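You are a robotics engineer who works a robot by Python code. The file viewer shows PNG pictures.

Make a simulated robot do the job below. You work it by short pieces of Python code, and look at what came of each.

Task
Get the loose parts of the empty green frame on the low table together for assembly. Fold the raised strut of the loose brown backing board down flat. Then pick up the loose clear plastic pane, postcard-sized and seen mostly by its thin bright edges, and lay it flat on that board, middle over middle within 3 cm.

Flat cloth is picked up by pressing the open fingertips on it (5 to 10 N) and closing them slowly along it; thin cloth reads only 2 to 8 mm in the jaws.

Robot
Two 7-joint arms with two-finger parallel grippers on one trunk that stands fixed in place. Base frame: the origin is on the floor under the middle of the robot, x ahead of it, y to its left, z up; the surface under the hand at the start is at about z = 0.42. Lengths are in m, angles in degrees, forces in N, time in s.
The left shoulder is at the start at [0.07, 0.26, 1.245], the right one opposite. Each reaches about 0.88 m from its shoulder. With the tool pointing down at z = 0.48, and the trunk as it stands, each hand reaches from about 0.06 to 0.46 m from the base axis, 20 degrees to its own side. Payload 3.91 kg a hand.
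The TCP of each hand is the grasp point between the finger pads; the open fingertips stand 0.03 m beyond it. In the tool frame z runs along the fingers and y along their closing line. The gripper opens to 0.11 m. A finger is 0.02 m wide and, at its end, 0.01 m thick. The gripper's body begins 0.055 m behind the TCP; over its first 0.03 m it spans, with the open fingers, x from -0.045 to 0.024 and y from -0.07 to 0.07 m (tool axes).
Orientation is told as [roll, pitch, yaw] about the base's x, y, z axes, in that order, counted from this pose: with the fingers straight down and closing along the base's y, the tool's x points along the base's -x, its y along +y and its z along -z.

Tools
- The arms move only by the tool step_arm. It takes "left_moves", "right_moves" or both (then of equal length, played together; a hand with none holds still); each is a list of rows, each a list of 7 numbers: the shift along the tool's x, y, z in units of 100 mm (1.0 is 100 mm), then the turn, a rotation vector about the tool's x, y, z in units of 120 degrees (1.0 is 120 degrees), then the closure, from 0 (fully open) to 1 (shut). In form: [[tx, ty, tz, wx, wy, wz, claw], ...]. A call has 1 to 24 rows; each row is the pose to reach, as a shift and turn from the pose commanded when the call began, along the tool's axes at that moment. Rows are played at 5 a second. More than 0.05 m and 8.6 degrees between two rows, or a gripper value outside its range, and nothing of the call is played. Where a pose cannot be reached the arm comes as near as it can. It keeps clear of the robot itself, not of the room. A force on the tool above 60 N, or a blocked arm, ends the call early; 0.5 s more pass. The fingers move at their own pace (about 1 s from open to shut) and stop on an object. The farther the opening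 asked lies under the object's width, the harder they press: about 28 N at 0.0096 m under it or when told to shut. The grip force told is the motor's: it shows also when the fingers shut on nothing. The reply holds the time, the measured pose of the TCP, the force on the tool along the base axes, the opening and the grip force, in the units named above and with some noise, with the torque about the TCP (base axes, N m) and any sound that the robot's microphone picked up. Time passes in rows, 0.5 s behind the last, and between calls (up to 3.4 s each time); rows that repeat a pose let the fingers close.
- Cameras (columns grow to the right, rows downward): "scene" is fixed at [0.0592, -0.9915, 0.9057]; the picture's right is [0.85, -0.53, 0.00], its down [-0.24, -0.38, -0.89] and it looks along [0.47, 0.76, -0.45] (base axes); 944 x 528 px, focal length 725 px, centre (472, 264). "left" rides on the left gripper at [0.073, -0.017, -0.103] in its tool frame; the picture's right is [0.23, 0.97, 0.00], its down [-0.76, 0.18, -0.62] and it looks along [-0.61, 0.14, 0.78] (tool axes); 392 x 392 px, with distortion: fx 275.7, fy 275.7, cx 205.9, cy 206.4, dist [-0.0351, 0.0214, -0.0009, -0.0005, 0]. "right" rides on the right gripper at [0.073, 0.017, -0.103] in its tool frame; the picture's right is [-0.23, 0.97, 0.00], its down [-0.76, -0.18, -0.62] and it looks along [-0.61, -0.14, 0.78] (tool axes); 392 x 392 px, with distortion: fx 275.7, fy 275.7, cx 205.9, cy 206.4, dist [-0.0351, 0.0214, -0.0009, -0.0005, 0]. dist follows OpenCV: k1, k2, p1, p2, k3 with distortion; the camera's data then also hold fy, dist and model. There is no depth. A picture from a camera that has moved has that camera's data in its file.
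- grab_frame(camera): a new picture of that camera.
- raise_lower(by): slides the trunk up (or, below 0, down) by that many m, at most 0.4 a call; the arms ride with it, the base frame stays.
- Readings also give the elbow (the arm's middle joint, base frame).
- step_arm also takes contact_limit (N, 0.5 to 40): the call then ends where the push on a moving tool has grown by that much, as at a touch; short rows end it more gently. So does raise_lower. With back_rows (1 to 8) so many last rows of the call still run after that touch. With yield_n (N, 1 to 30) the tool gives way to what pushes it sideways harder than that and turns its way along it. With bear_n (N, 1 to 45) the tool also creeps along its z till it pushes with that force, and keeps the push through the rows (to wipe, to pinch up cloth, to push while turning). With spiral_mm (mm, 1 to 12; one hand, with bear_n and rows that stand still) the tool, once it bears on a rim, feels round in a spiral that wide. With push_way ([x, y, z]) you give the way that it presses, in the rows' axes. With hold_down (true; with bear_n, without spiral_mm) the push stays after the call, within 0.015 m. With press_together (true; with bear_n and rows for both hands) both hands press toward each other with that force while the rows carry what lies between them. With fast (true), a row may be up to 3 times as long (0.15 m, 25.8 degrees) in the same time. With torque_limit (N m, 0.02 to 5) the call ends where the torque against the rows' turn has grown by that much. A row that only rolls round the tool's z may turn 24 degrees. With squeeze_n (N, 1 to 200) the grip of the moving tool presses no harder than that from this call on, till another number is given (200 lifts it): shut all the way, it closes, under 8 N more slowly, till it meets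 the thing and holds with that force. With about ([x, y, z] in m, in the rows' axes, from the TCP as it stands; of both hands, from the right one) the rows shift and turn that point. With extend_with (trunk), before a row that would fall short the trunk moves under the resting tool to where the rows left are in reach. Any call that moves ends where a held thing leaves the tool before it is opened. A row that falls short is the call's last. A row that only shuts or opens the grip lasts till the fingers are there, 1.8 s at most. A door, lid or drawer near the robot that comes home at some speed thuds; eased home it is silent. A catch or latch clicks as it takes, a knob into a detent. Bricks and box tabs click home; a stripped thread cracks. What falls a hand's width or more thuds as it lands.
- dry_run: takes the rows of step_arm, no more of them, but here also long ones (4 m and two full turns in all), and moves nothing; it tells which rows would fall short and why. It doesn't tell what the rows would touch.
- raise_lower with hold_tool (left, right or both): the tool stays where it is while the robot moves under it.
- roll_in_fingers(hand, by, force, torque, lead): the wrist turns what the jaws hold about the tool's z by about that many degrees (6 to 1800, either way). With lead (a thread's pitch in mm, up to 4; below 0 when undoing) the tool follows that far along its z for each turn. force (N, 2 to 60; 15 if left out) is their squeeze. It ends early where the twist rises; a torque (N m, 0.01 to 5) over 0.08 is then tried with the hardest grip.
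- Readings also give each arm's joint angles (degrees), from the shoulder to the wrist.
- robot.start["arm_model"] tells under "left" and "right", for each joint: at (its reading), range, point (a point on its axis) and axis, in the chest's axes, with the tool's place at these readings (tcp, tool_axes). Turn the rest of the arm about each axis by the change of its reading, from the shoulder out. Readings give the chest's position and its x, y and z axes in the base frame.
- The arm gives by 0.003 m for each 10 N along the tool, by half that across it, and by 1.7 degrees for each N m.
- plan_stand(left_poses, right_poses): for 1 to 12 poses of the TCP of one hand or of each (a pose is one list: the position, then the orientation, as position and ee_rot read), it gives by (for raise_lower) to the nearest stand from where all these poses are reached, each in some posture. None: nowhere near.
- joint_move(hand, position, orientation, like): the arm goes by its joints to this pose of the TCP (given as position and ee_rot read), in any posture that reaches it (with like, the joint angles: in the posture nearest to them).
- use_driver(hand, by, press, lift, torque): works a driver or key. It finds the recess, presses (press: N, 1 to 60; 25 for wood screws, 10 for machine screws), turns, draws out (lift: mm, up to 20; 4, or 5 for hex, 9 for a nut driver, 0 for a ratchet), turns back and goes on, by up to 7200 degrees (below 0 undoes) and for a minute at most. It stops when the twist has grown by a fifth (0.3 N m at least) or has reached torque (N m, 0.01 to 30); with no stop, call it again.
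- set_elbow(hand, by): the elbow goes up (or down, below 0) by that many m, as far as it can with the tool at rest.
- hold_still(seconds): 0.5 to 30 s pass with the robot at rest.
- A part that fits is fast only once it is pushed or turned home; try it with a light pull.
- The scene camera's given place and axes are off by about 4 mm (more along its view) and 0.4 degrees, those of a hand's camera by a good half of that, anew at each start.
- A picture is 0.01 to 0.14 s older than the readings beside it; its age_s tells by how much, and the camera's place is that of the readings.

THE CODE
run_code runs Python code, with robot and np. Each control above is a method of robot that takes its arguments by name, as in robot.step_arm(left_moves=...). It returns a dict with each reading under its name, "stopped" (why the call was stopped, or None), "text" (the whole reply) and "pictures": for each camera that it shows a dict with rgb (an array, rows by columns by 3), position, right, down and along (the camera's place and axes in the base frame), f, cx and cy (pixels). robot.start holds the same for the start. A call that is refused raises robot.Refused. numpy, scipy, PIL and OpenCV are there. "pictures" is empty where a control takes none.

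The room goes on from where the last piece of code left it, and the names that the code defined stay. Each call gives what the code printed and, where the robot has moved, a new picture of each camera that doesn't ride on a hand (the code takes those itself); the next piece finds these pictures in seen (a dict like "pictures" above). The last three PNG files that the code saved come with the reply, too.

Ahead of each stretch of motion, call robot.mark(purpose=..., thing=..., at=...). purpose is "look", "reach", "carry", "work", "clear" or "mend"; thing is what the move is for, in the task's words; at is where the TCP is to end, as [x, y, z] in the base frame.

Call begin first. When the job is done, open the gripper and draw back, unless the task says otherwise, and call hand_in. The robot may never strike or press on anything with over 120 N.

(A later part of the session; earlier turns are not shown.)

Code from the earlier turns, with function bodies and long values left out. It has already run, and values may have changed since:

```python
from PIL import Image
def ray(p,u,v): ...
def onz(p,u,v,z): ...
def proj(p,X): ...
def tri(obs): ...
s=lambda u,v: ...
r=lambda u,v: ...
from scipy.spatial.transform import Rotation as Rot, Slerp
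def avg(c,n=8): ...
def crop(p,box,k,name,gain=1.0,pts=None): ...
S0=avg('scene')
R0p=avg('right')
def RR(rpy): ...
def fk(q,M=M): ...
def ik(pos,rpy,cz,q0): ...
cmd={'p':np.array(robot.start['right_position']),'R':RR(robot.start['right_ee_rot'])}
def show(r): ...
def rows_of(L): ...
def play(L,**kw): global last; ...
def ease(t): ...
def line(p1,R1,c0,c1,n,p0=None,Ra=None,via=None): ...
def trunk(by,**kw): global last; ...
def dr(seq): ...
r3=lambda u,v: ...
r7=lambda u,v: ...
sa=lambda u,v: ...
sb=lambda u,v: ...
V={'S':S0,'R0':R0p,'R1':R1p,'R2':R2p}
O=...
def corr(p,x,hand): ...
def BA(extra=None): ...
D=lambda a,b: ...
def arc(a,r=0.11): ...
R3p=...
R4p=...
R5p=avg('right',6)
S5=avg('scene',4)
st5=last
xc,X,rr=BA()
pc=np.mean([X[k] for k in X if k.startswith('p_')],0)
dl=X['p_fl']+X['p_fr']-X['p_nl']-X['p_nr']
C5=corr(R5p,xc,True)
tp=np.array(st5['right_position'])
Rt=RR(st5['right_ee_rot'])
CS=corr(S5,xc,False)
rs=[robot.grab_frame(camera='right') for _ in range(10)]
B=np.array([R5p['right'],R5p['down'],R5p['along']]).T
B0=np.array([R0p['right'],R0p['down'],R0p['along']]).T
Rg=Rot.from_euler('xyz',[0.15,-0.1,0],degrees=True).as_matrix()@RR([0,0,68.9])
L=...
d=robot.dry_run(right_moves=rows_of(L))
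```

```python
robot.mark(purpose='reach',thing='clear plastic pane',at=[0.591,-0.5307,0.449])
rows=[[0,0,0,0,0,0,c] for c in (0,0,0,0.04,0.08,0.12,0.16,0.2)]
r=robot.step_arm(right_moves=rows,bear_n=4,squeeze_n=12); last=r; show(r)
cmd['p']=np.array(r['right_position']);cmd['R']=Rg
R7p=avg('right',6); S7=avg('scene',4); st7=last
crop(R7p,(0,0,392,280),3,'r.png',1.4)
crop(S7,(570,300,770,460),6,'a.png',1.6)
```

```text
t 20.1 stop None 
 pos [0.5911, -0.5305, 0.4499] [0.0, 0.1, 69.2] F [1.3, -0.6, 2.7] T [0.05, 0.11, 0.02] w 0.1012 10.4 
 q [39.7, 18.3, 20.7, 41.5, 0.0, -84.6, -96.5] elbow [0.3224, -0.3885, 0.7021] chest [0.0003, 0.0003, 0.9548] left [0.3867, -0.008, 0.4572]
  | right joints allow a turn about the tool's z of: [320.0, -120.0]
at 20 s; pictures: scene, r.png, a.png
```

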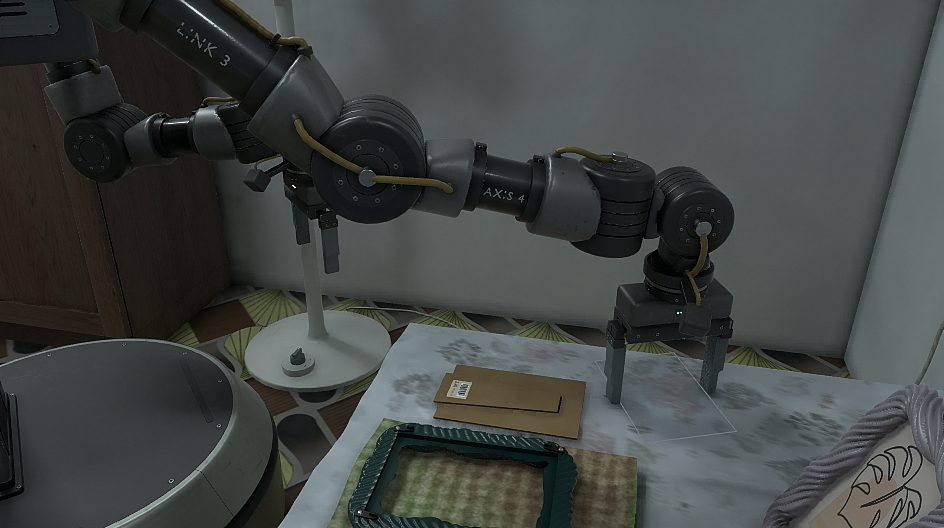

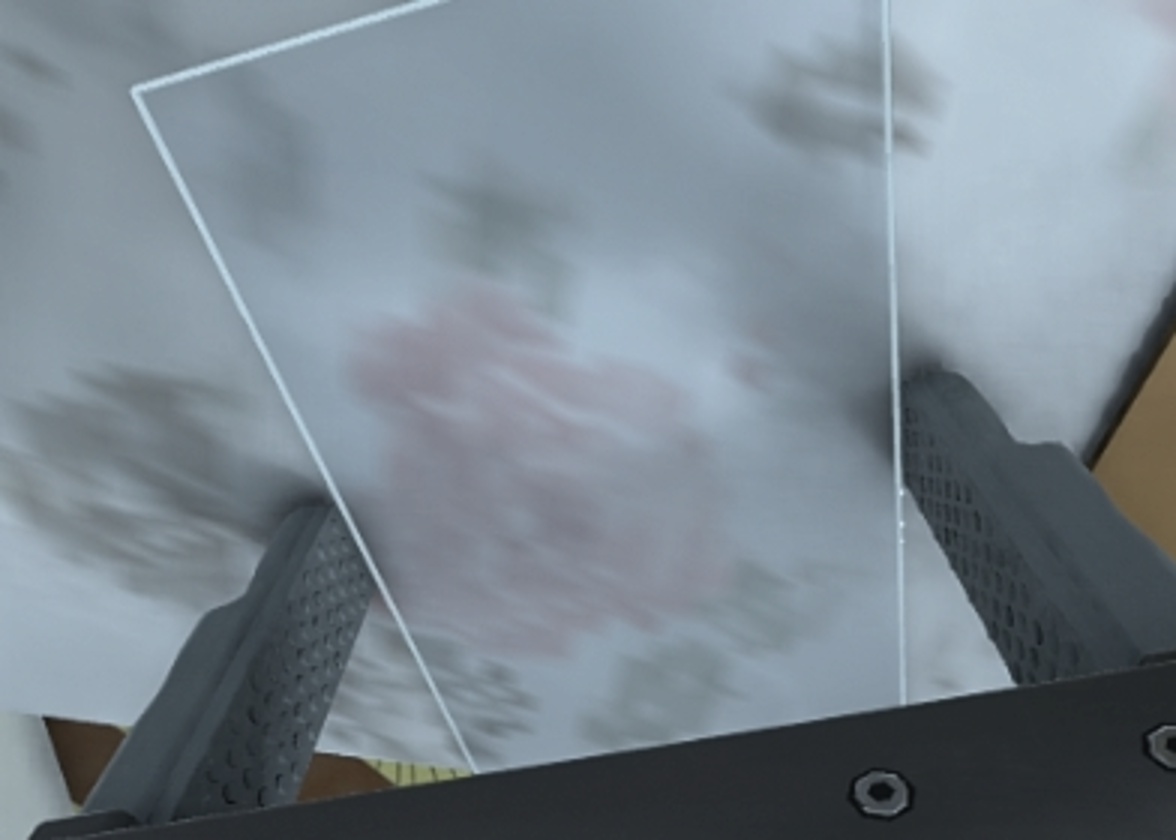

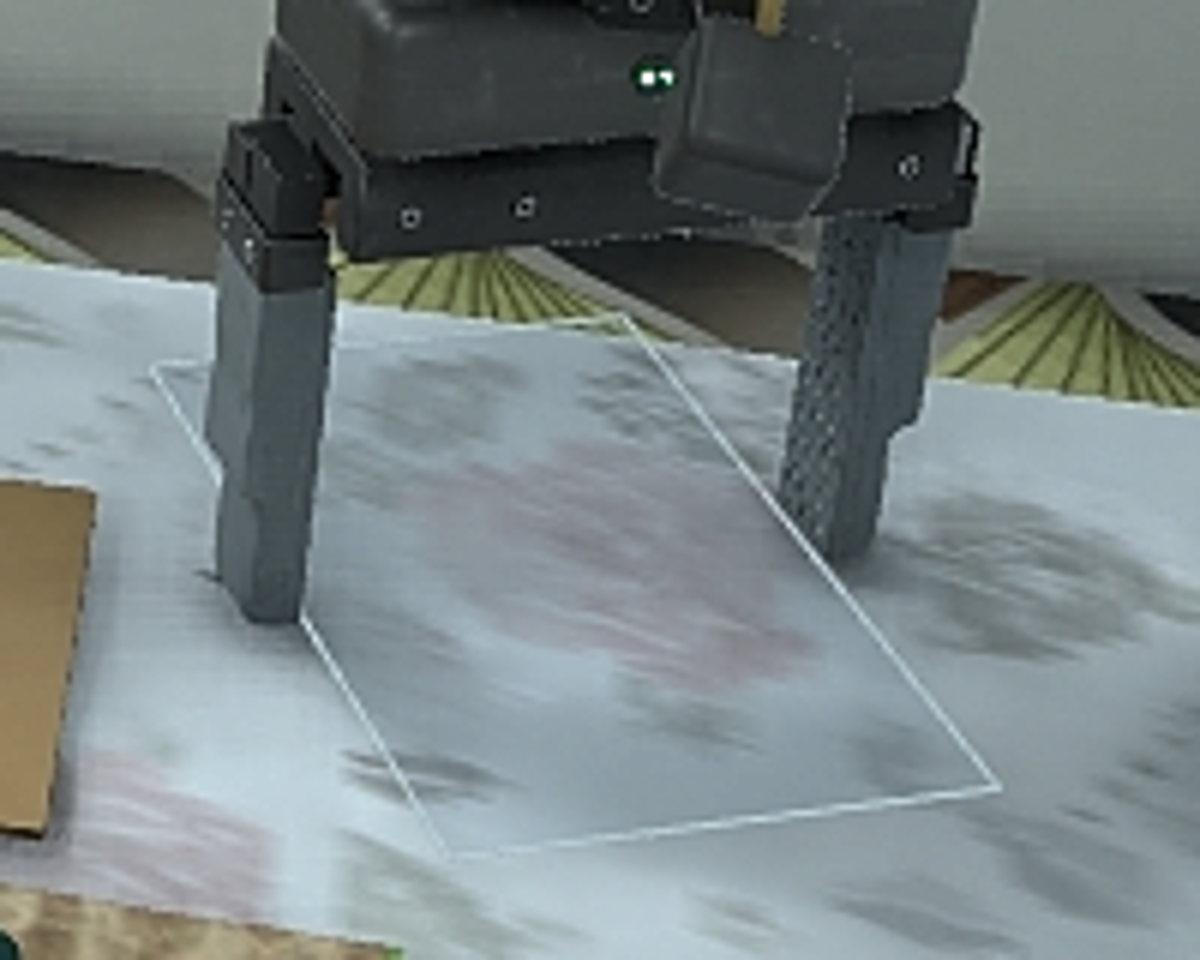

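```python
bc=np.mean([X[k] for k in X if k.startswith('b_')],0)
db=X['b_nl']+X['b_fl']-X['b_nr']-X['b_fr'];yb=np.degrees(np.arctan2(db[1],db[0]));print(bc,yb)
robot.mark(purpose='carry',thing='clear plastic pane',at=[float(bc[0]),float(bc[1]),0.455])
L=line([0.589,-0.5295,0.478],Rg,0.2,0.2,5,via=[[0.5911,-0.5305,0.464]])
play(L)
R8p=avg('right',6); S8=avg('scene',4); st8=last
crop(R8p,(0,0,392,280),3,'r.png',1.4)
crop(S8,(570,300,770,460),6,'a.png',1.6)
Rb=RR([0,0,yb])
L=line([bc[0],bc[1],0.468],Rb,0.2,0.2,14,via=[[0.54,-0.50,0.49],[bc[0]+.02,bc[1]-.008,0.49]])
print(robot.dry_run(right_moves=rows_of(L+[(np.array([bc[0],bc[1],z]),Rb,.2) for z in (.45,.50,.53)]))['text'])
```

```text
[ 0.4427 -0.4538  0.4192] 135.40577748456798
t 21.3 stop None 
 pos [0.5885, -0.5293, 0.4765] [-0.1, 0.1, 69.2] F [0.7, -0.5, -0.3] T [0.03, 0.0, -0.01] w 0.1012 10.6 
 q [38.1, 17.8, 21.3, 49.5, -0.4, -90.9, -96.1] elbow [0.3127, -0.3871, 0.6917] chest [0.0003, 0.0002, 0.9549] left [0.3867, -0.008, 0.4573]
  | right joints allow a turn about the tool's z of: [330.0, -140.0]
every row is in reach
at 21 s; pictures: scene, r.png, a.png
```

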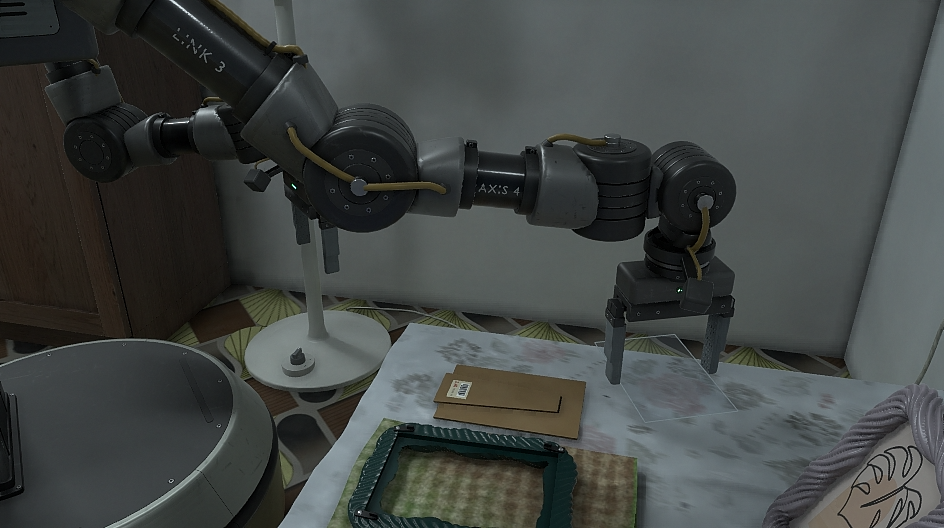

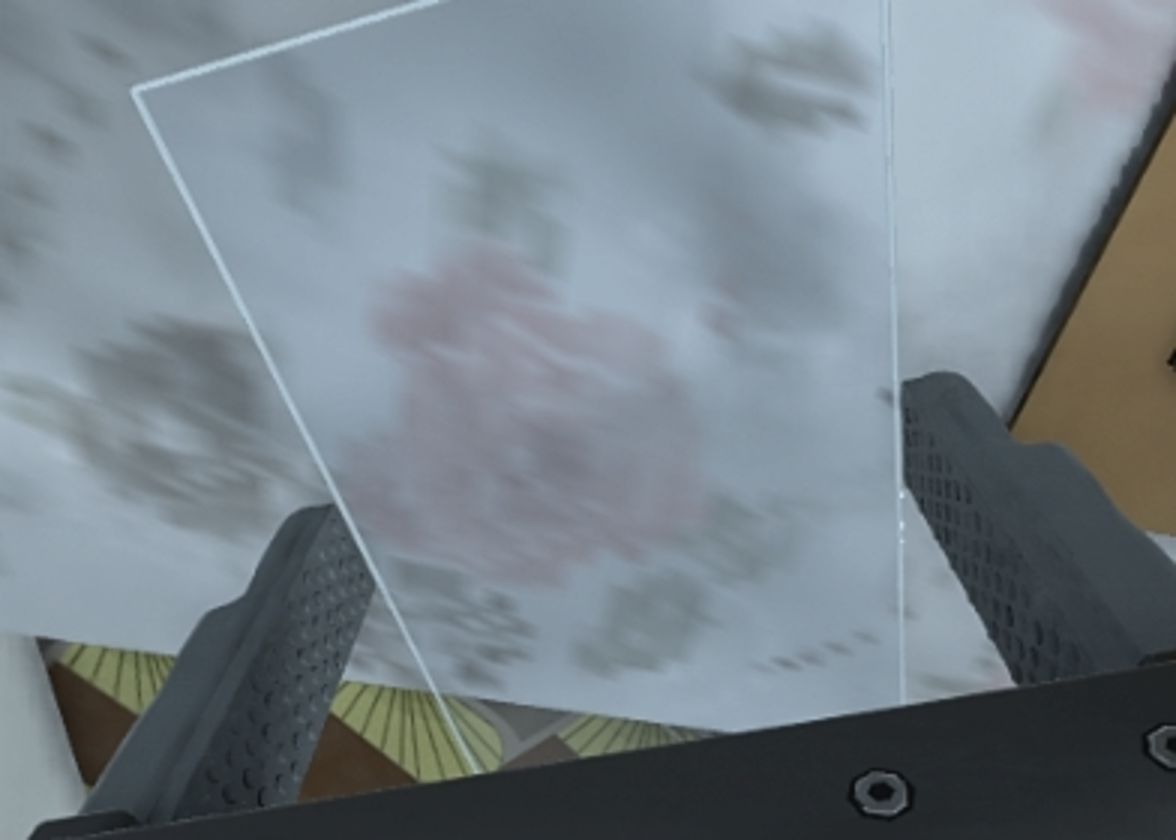

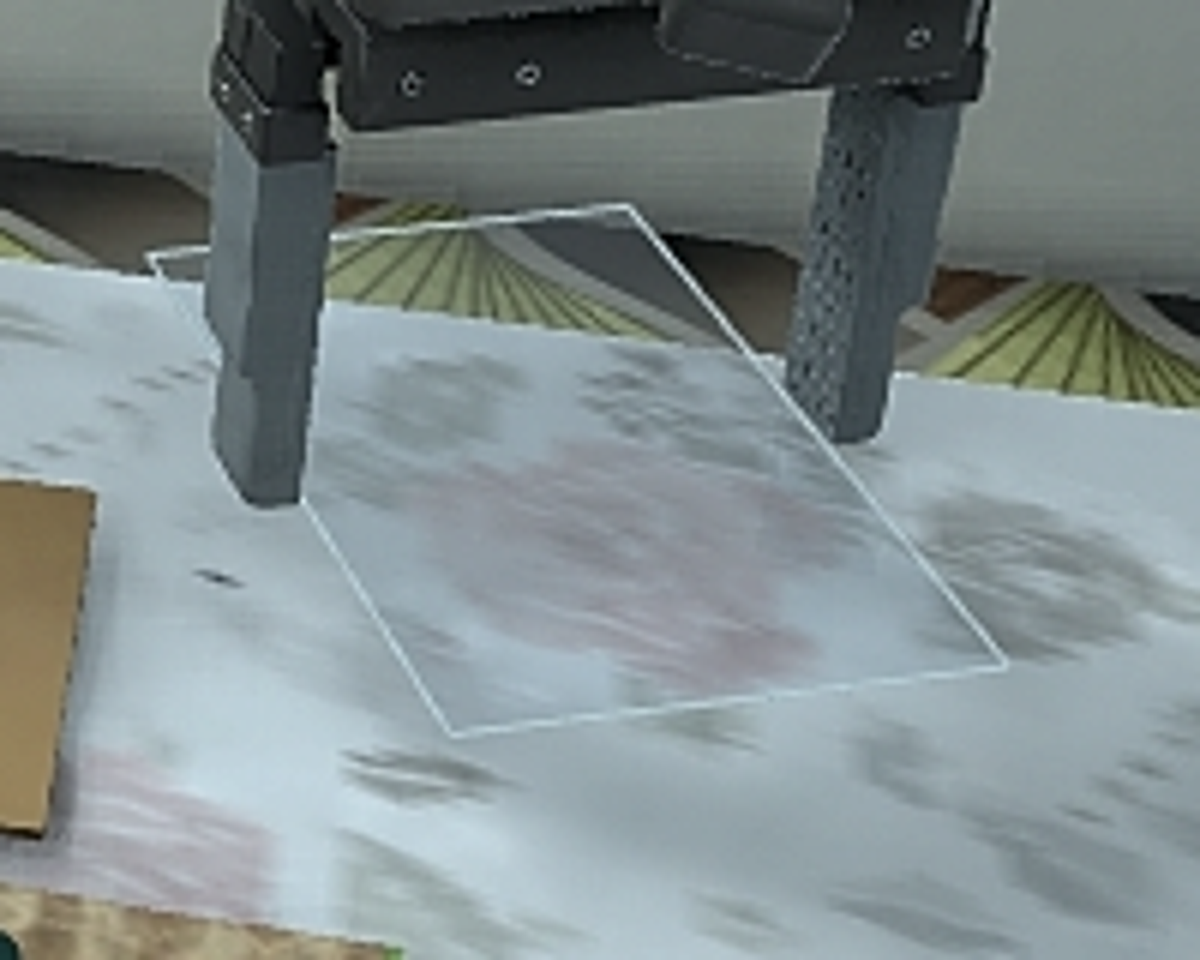

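```python
robot.mark(purpose='carry',thing='clear plastic pane',at=[float(bc[0]),float(bc[1]),0.455])
play(L)
R9p=avg('right',6); S9=avg('scene',4); st9=last
crop(R9p,(0,0,392,280),3,'r.png',1.4)
crop(S9,(410,300,610,460),6,'a.png',1.6)
```

```text
t 24.6 stop None 
 pos [0.4426, -0.4524, 0.4664] [-0.3, 0.1, 135.7] F [-0.2, 0.3, -0.1] T [-0.03, -0.02, 0.01] w 0.1012 10.3 
 q [16.0, 0.8, 41.4, 93.3, -31.9, -108.5, -145.5] elbow [0.1971, -0.2853, 0.5965] chest [0.0003, 0.0002, 0.9549] left [0.3867, -0.008, 0.4572]
  | right joints allow a turn about the tool's z of: [120.0, -50.0]
at 25 s; pictures: scene, r.png, a.png
```

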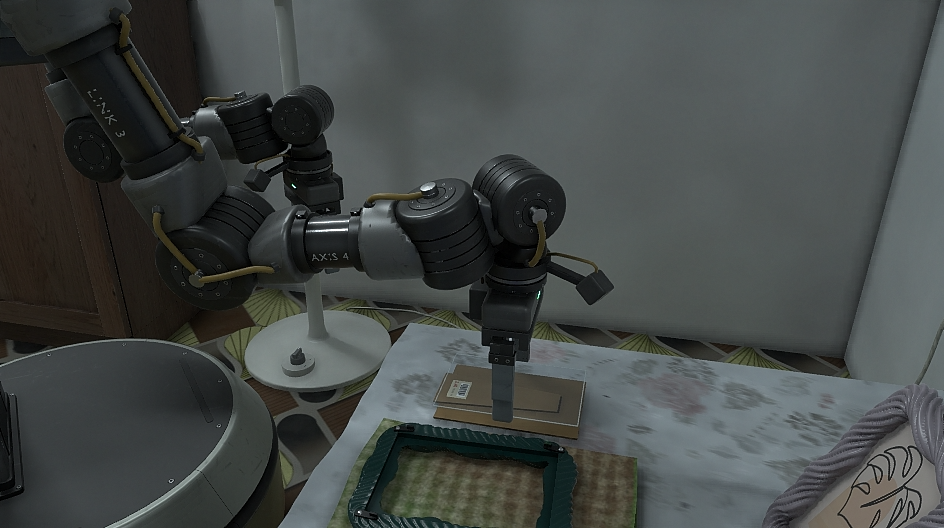

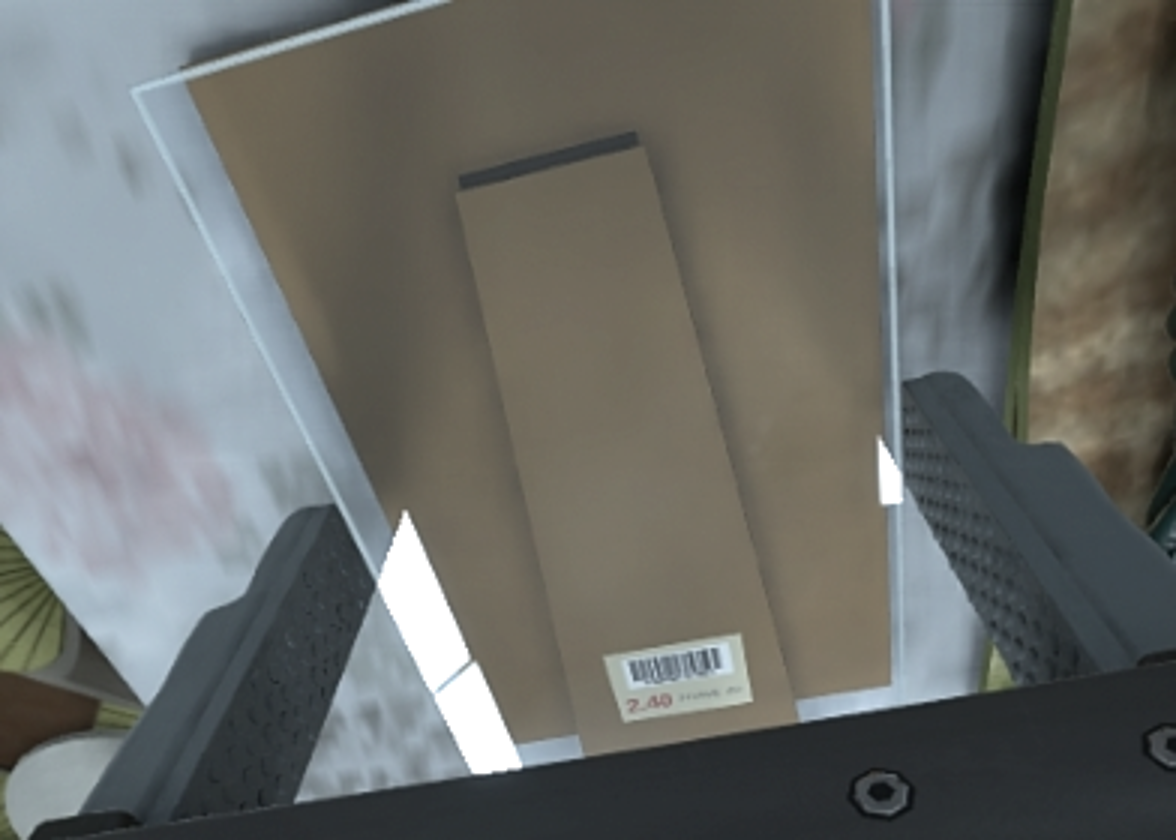

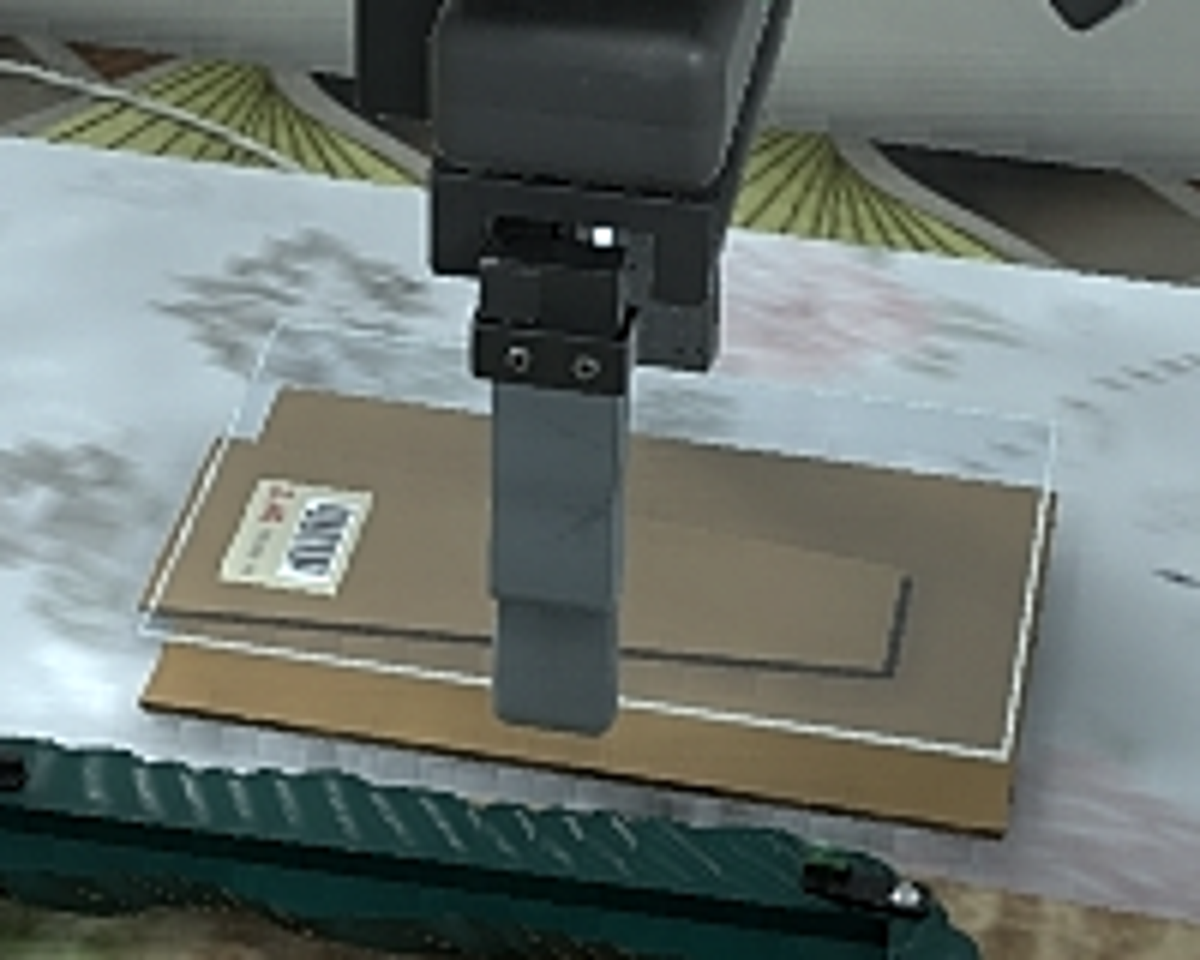

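```python
p0=cmd['p'].copy()
L=[(p0+np.array([0.0004*min(1,(i+1)/2),-0.0012*min(1,(i+1)/2),-dz]),Rb,0.2) for i,dz in enumerate((0.004,0.0075,0.0095,0.0108,0.0118,0.0128,0.0138,0.0148,0.0158))]
robot.mark(purpose='carry',thing='clear plastic pane',at=[float(bc[0]),float(bc[1]),0.4545])
play(L,contact_limit=2.5)
R10p=avg('right',6); S10=avg('scene',4); st10=last
crop(R10p,(0,0,392,280),3,'r.png',1.4)
crop(S10,(410,300,610,460),6,'a.png',1.6)
```

```text
t 26.7 stop stopped in row 8 (right hand): the force on the tool changed by as much as was asked; the commanded pose now lies on the row's line, as far along as the tool got 
 pos [0.4413, -0.4551, 0.4543] [-0.2, 0.2, 135.6] F [0.2, -0.1, 0.9] T [-0.01, 0.01, 0.0] w 0.1012 10.3 
 q [15.2, 1.5, 40.9, 91.5, -32.0, -106.3, -144.8] elbow [0.1925, -0.2914, 0.5968] chest [0.0003, 0.0003, 0.9548] left [0.3867, -0.0079, 0.4572]
  | right joints allow a turn about the tool's z of: [130.0, -50.0]
  | stopped in row 8 (right hand): the force on the tool changed by as much as was asked; the commanded pose now lies on the row's line, as far along as the tool got
at 27 s; pictures: scene, r.png, a.png
```

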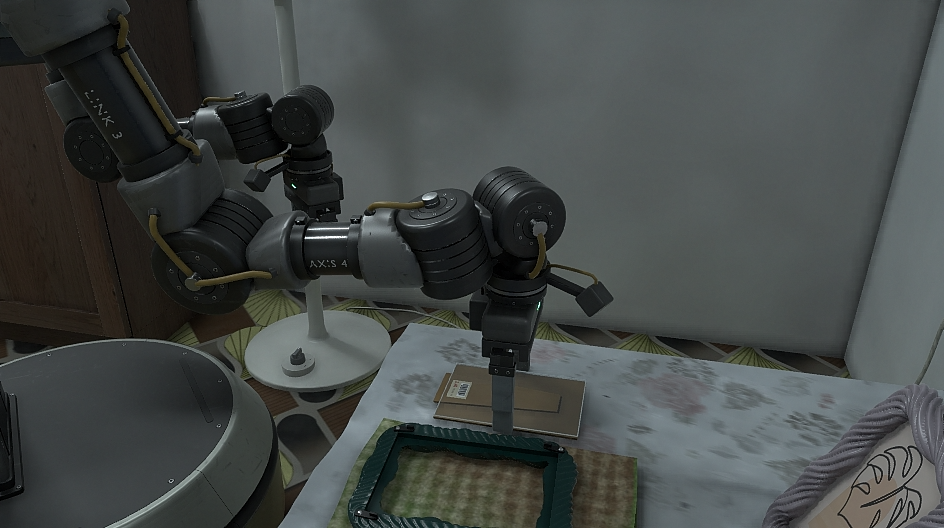

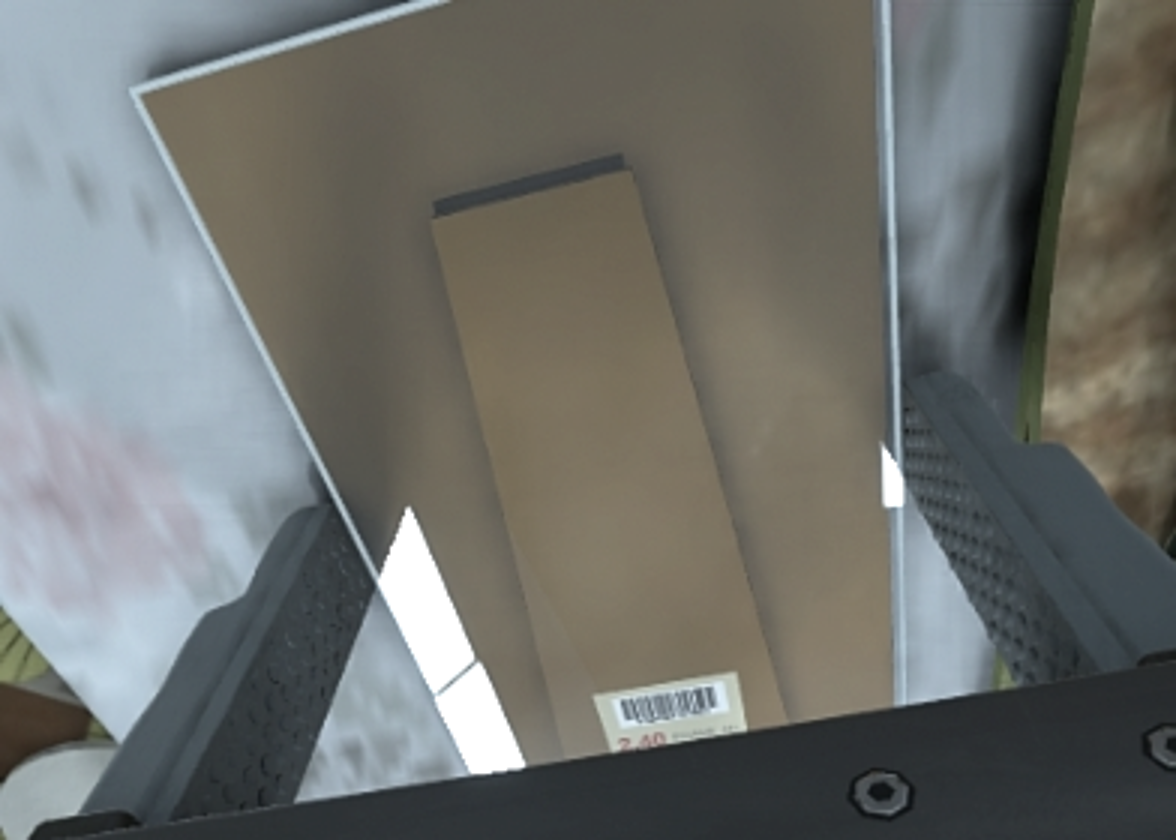

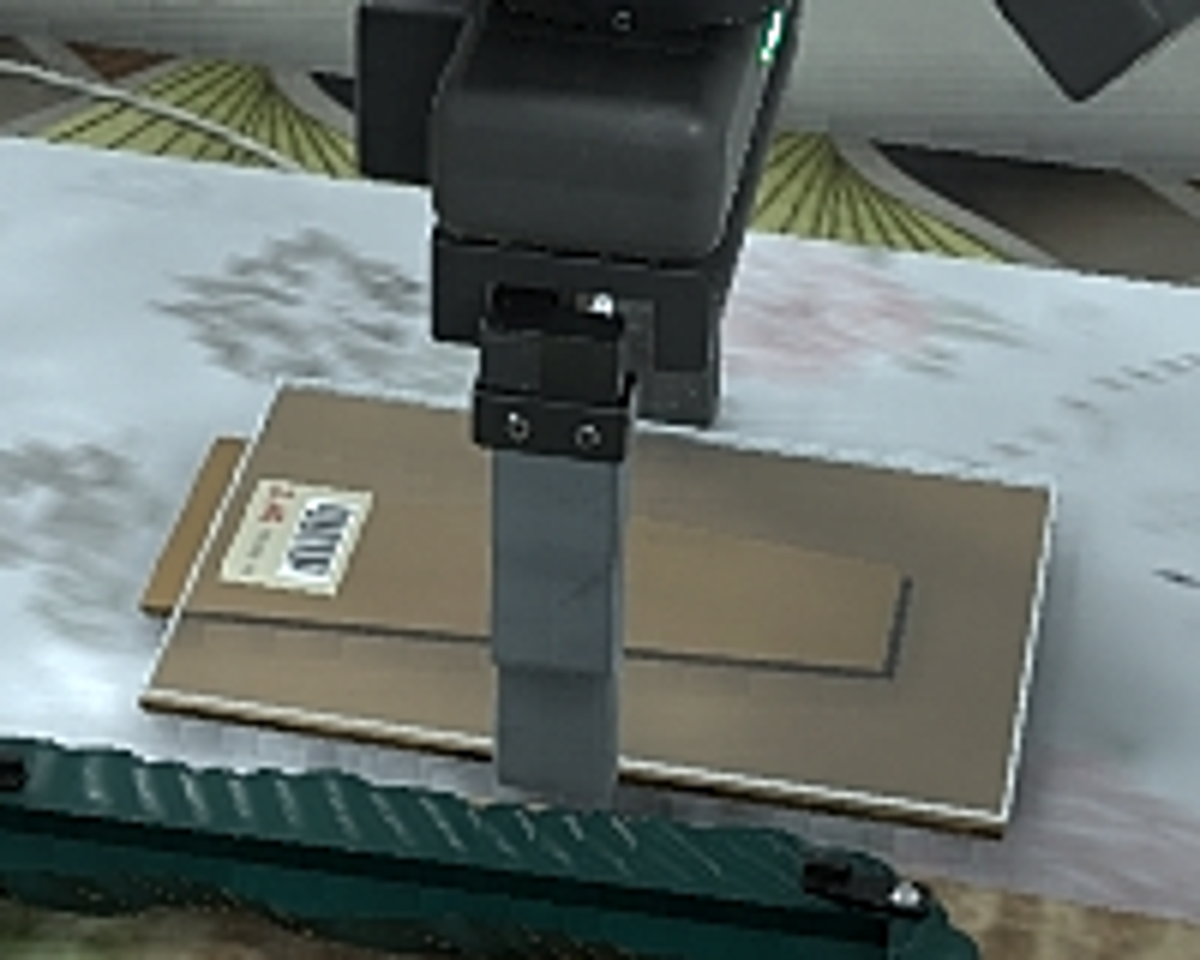

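```python
robot.mark(purpose='clear',thing='clear plastic pane',at=[0.4413,-0.4551,0.614])
r=robot.step_arm(right_moves=[[0,0,0,0,0,0,0]]); show(r)
if r['right_width']>0.108:
    trunk(0.16)
R11p=avg('right',6); S11=avg('scene',6)
crop(R11p,(0,0,392,280),3,'r.png',1.4)
crop(S11,(425,345,600,450),8,'a.png',1.6)
df=np.abs(S11['f32']-S0['f32']).max(2); Image.fromarray(np.clip(df*5,0,255).astype(np.uint8)).save('b.png')
```

```text
t 27.2 stop None 
 pos [0.4413, -0.4551, 0.454] [-0.2, 0.2, 135.6] F [-0.3, -0.7, -0.5] T [-0.03, 0.01, -0.02] w 0.1101 0.1 
 q [15.2, 1.5, 40.9, 91.5, -32.0, -106.2, -144.8] elbow [0.1939, -0.2898, 0.5971] chest [0.0003, 0.0003, 0.9548] left [0.3867, -0.008, 0.4572]
  | right joints allow a turn about the tool's z of: [130.0, -50.0]
t 29.7 stop None 
 pos [0.4412, -0.4547, 0.6136] [-0.2, 0.1, 135.6] F [-0.8, 0.6, 0.3] T [0.01, -0.03, 0.01] w 0.1101 0.1 
 q [15.1, 1.5, 40.7, 91.6, -31.7, -106.2, -144.9] elbow [0.1924, -0.2872, 0.7551] chest [0.0011, 0.0005, 1.1157] left [0.386, -0.0088, 0.6161]
at 30 s; pictures: scene, r.png, a.png, b.png
```

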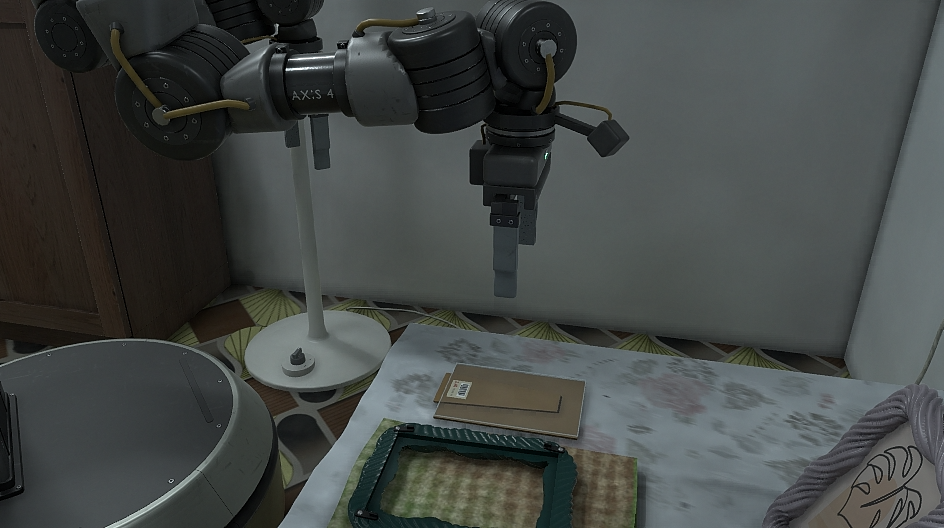

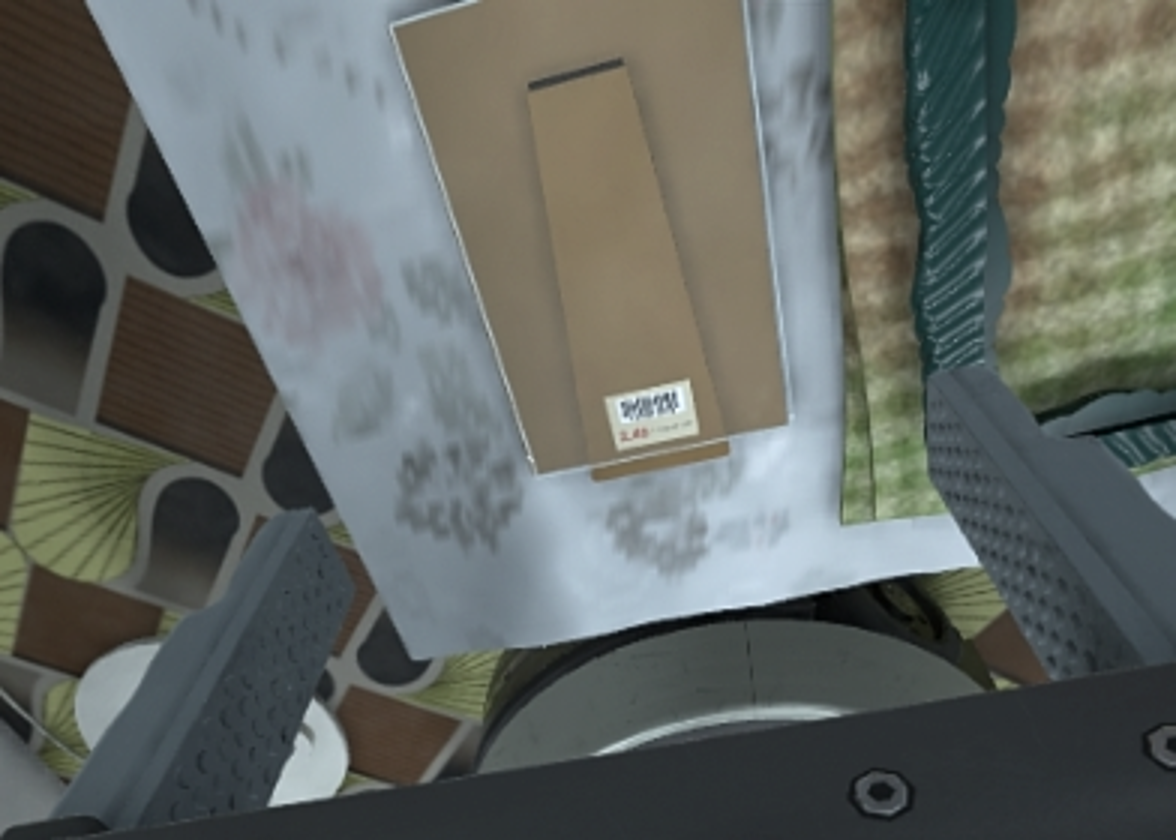

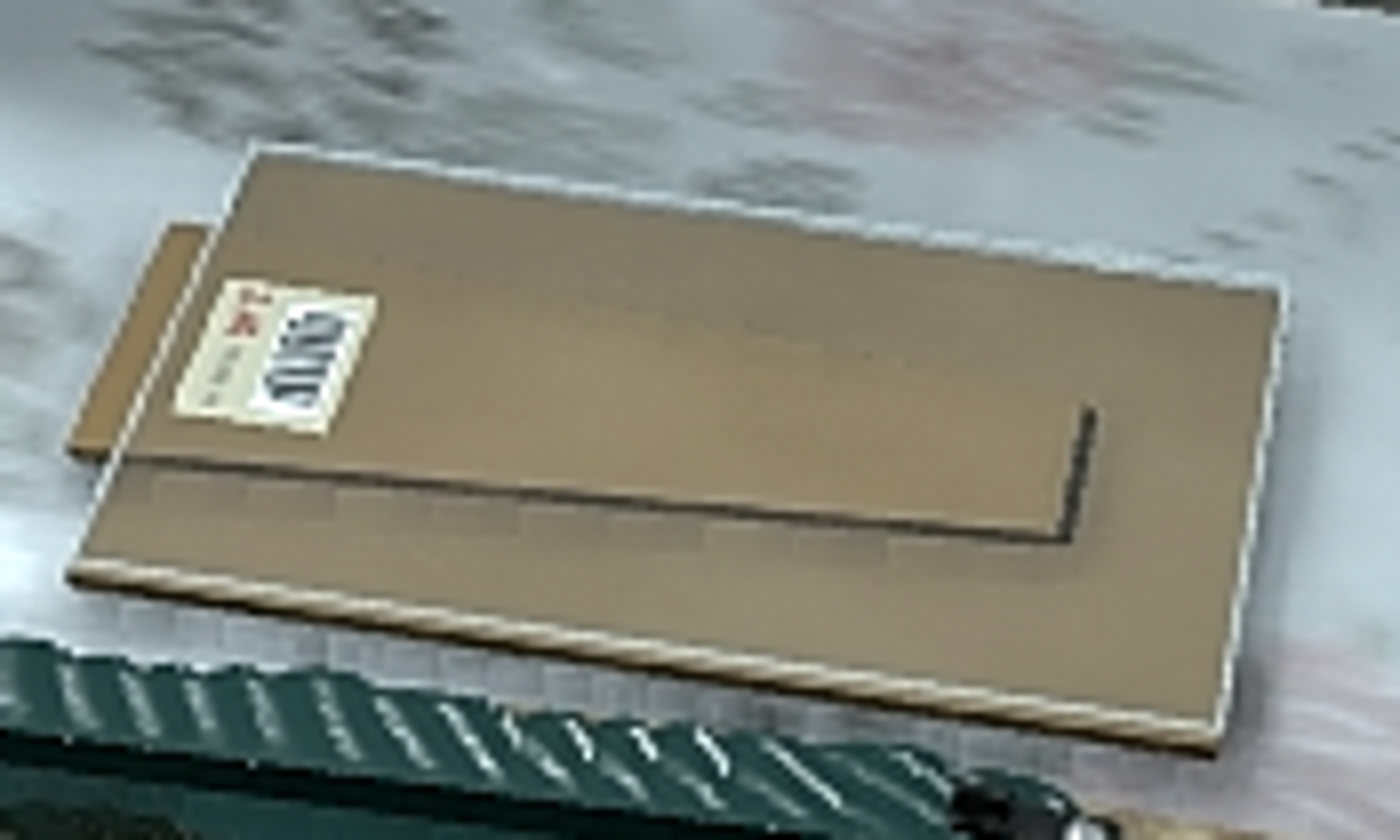

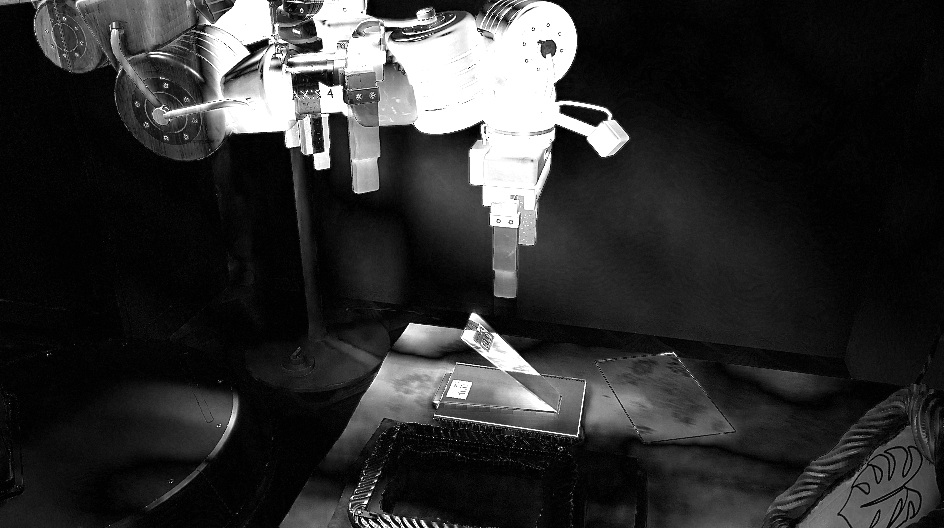

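Request:
hand_in()

```text
Handed in.
```

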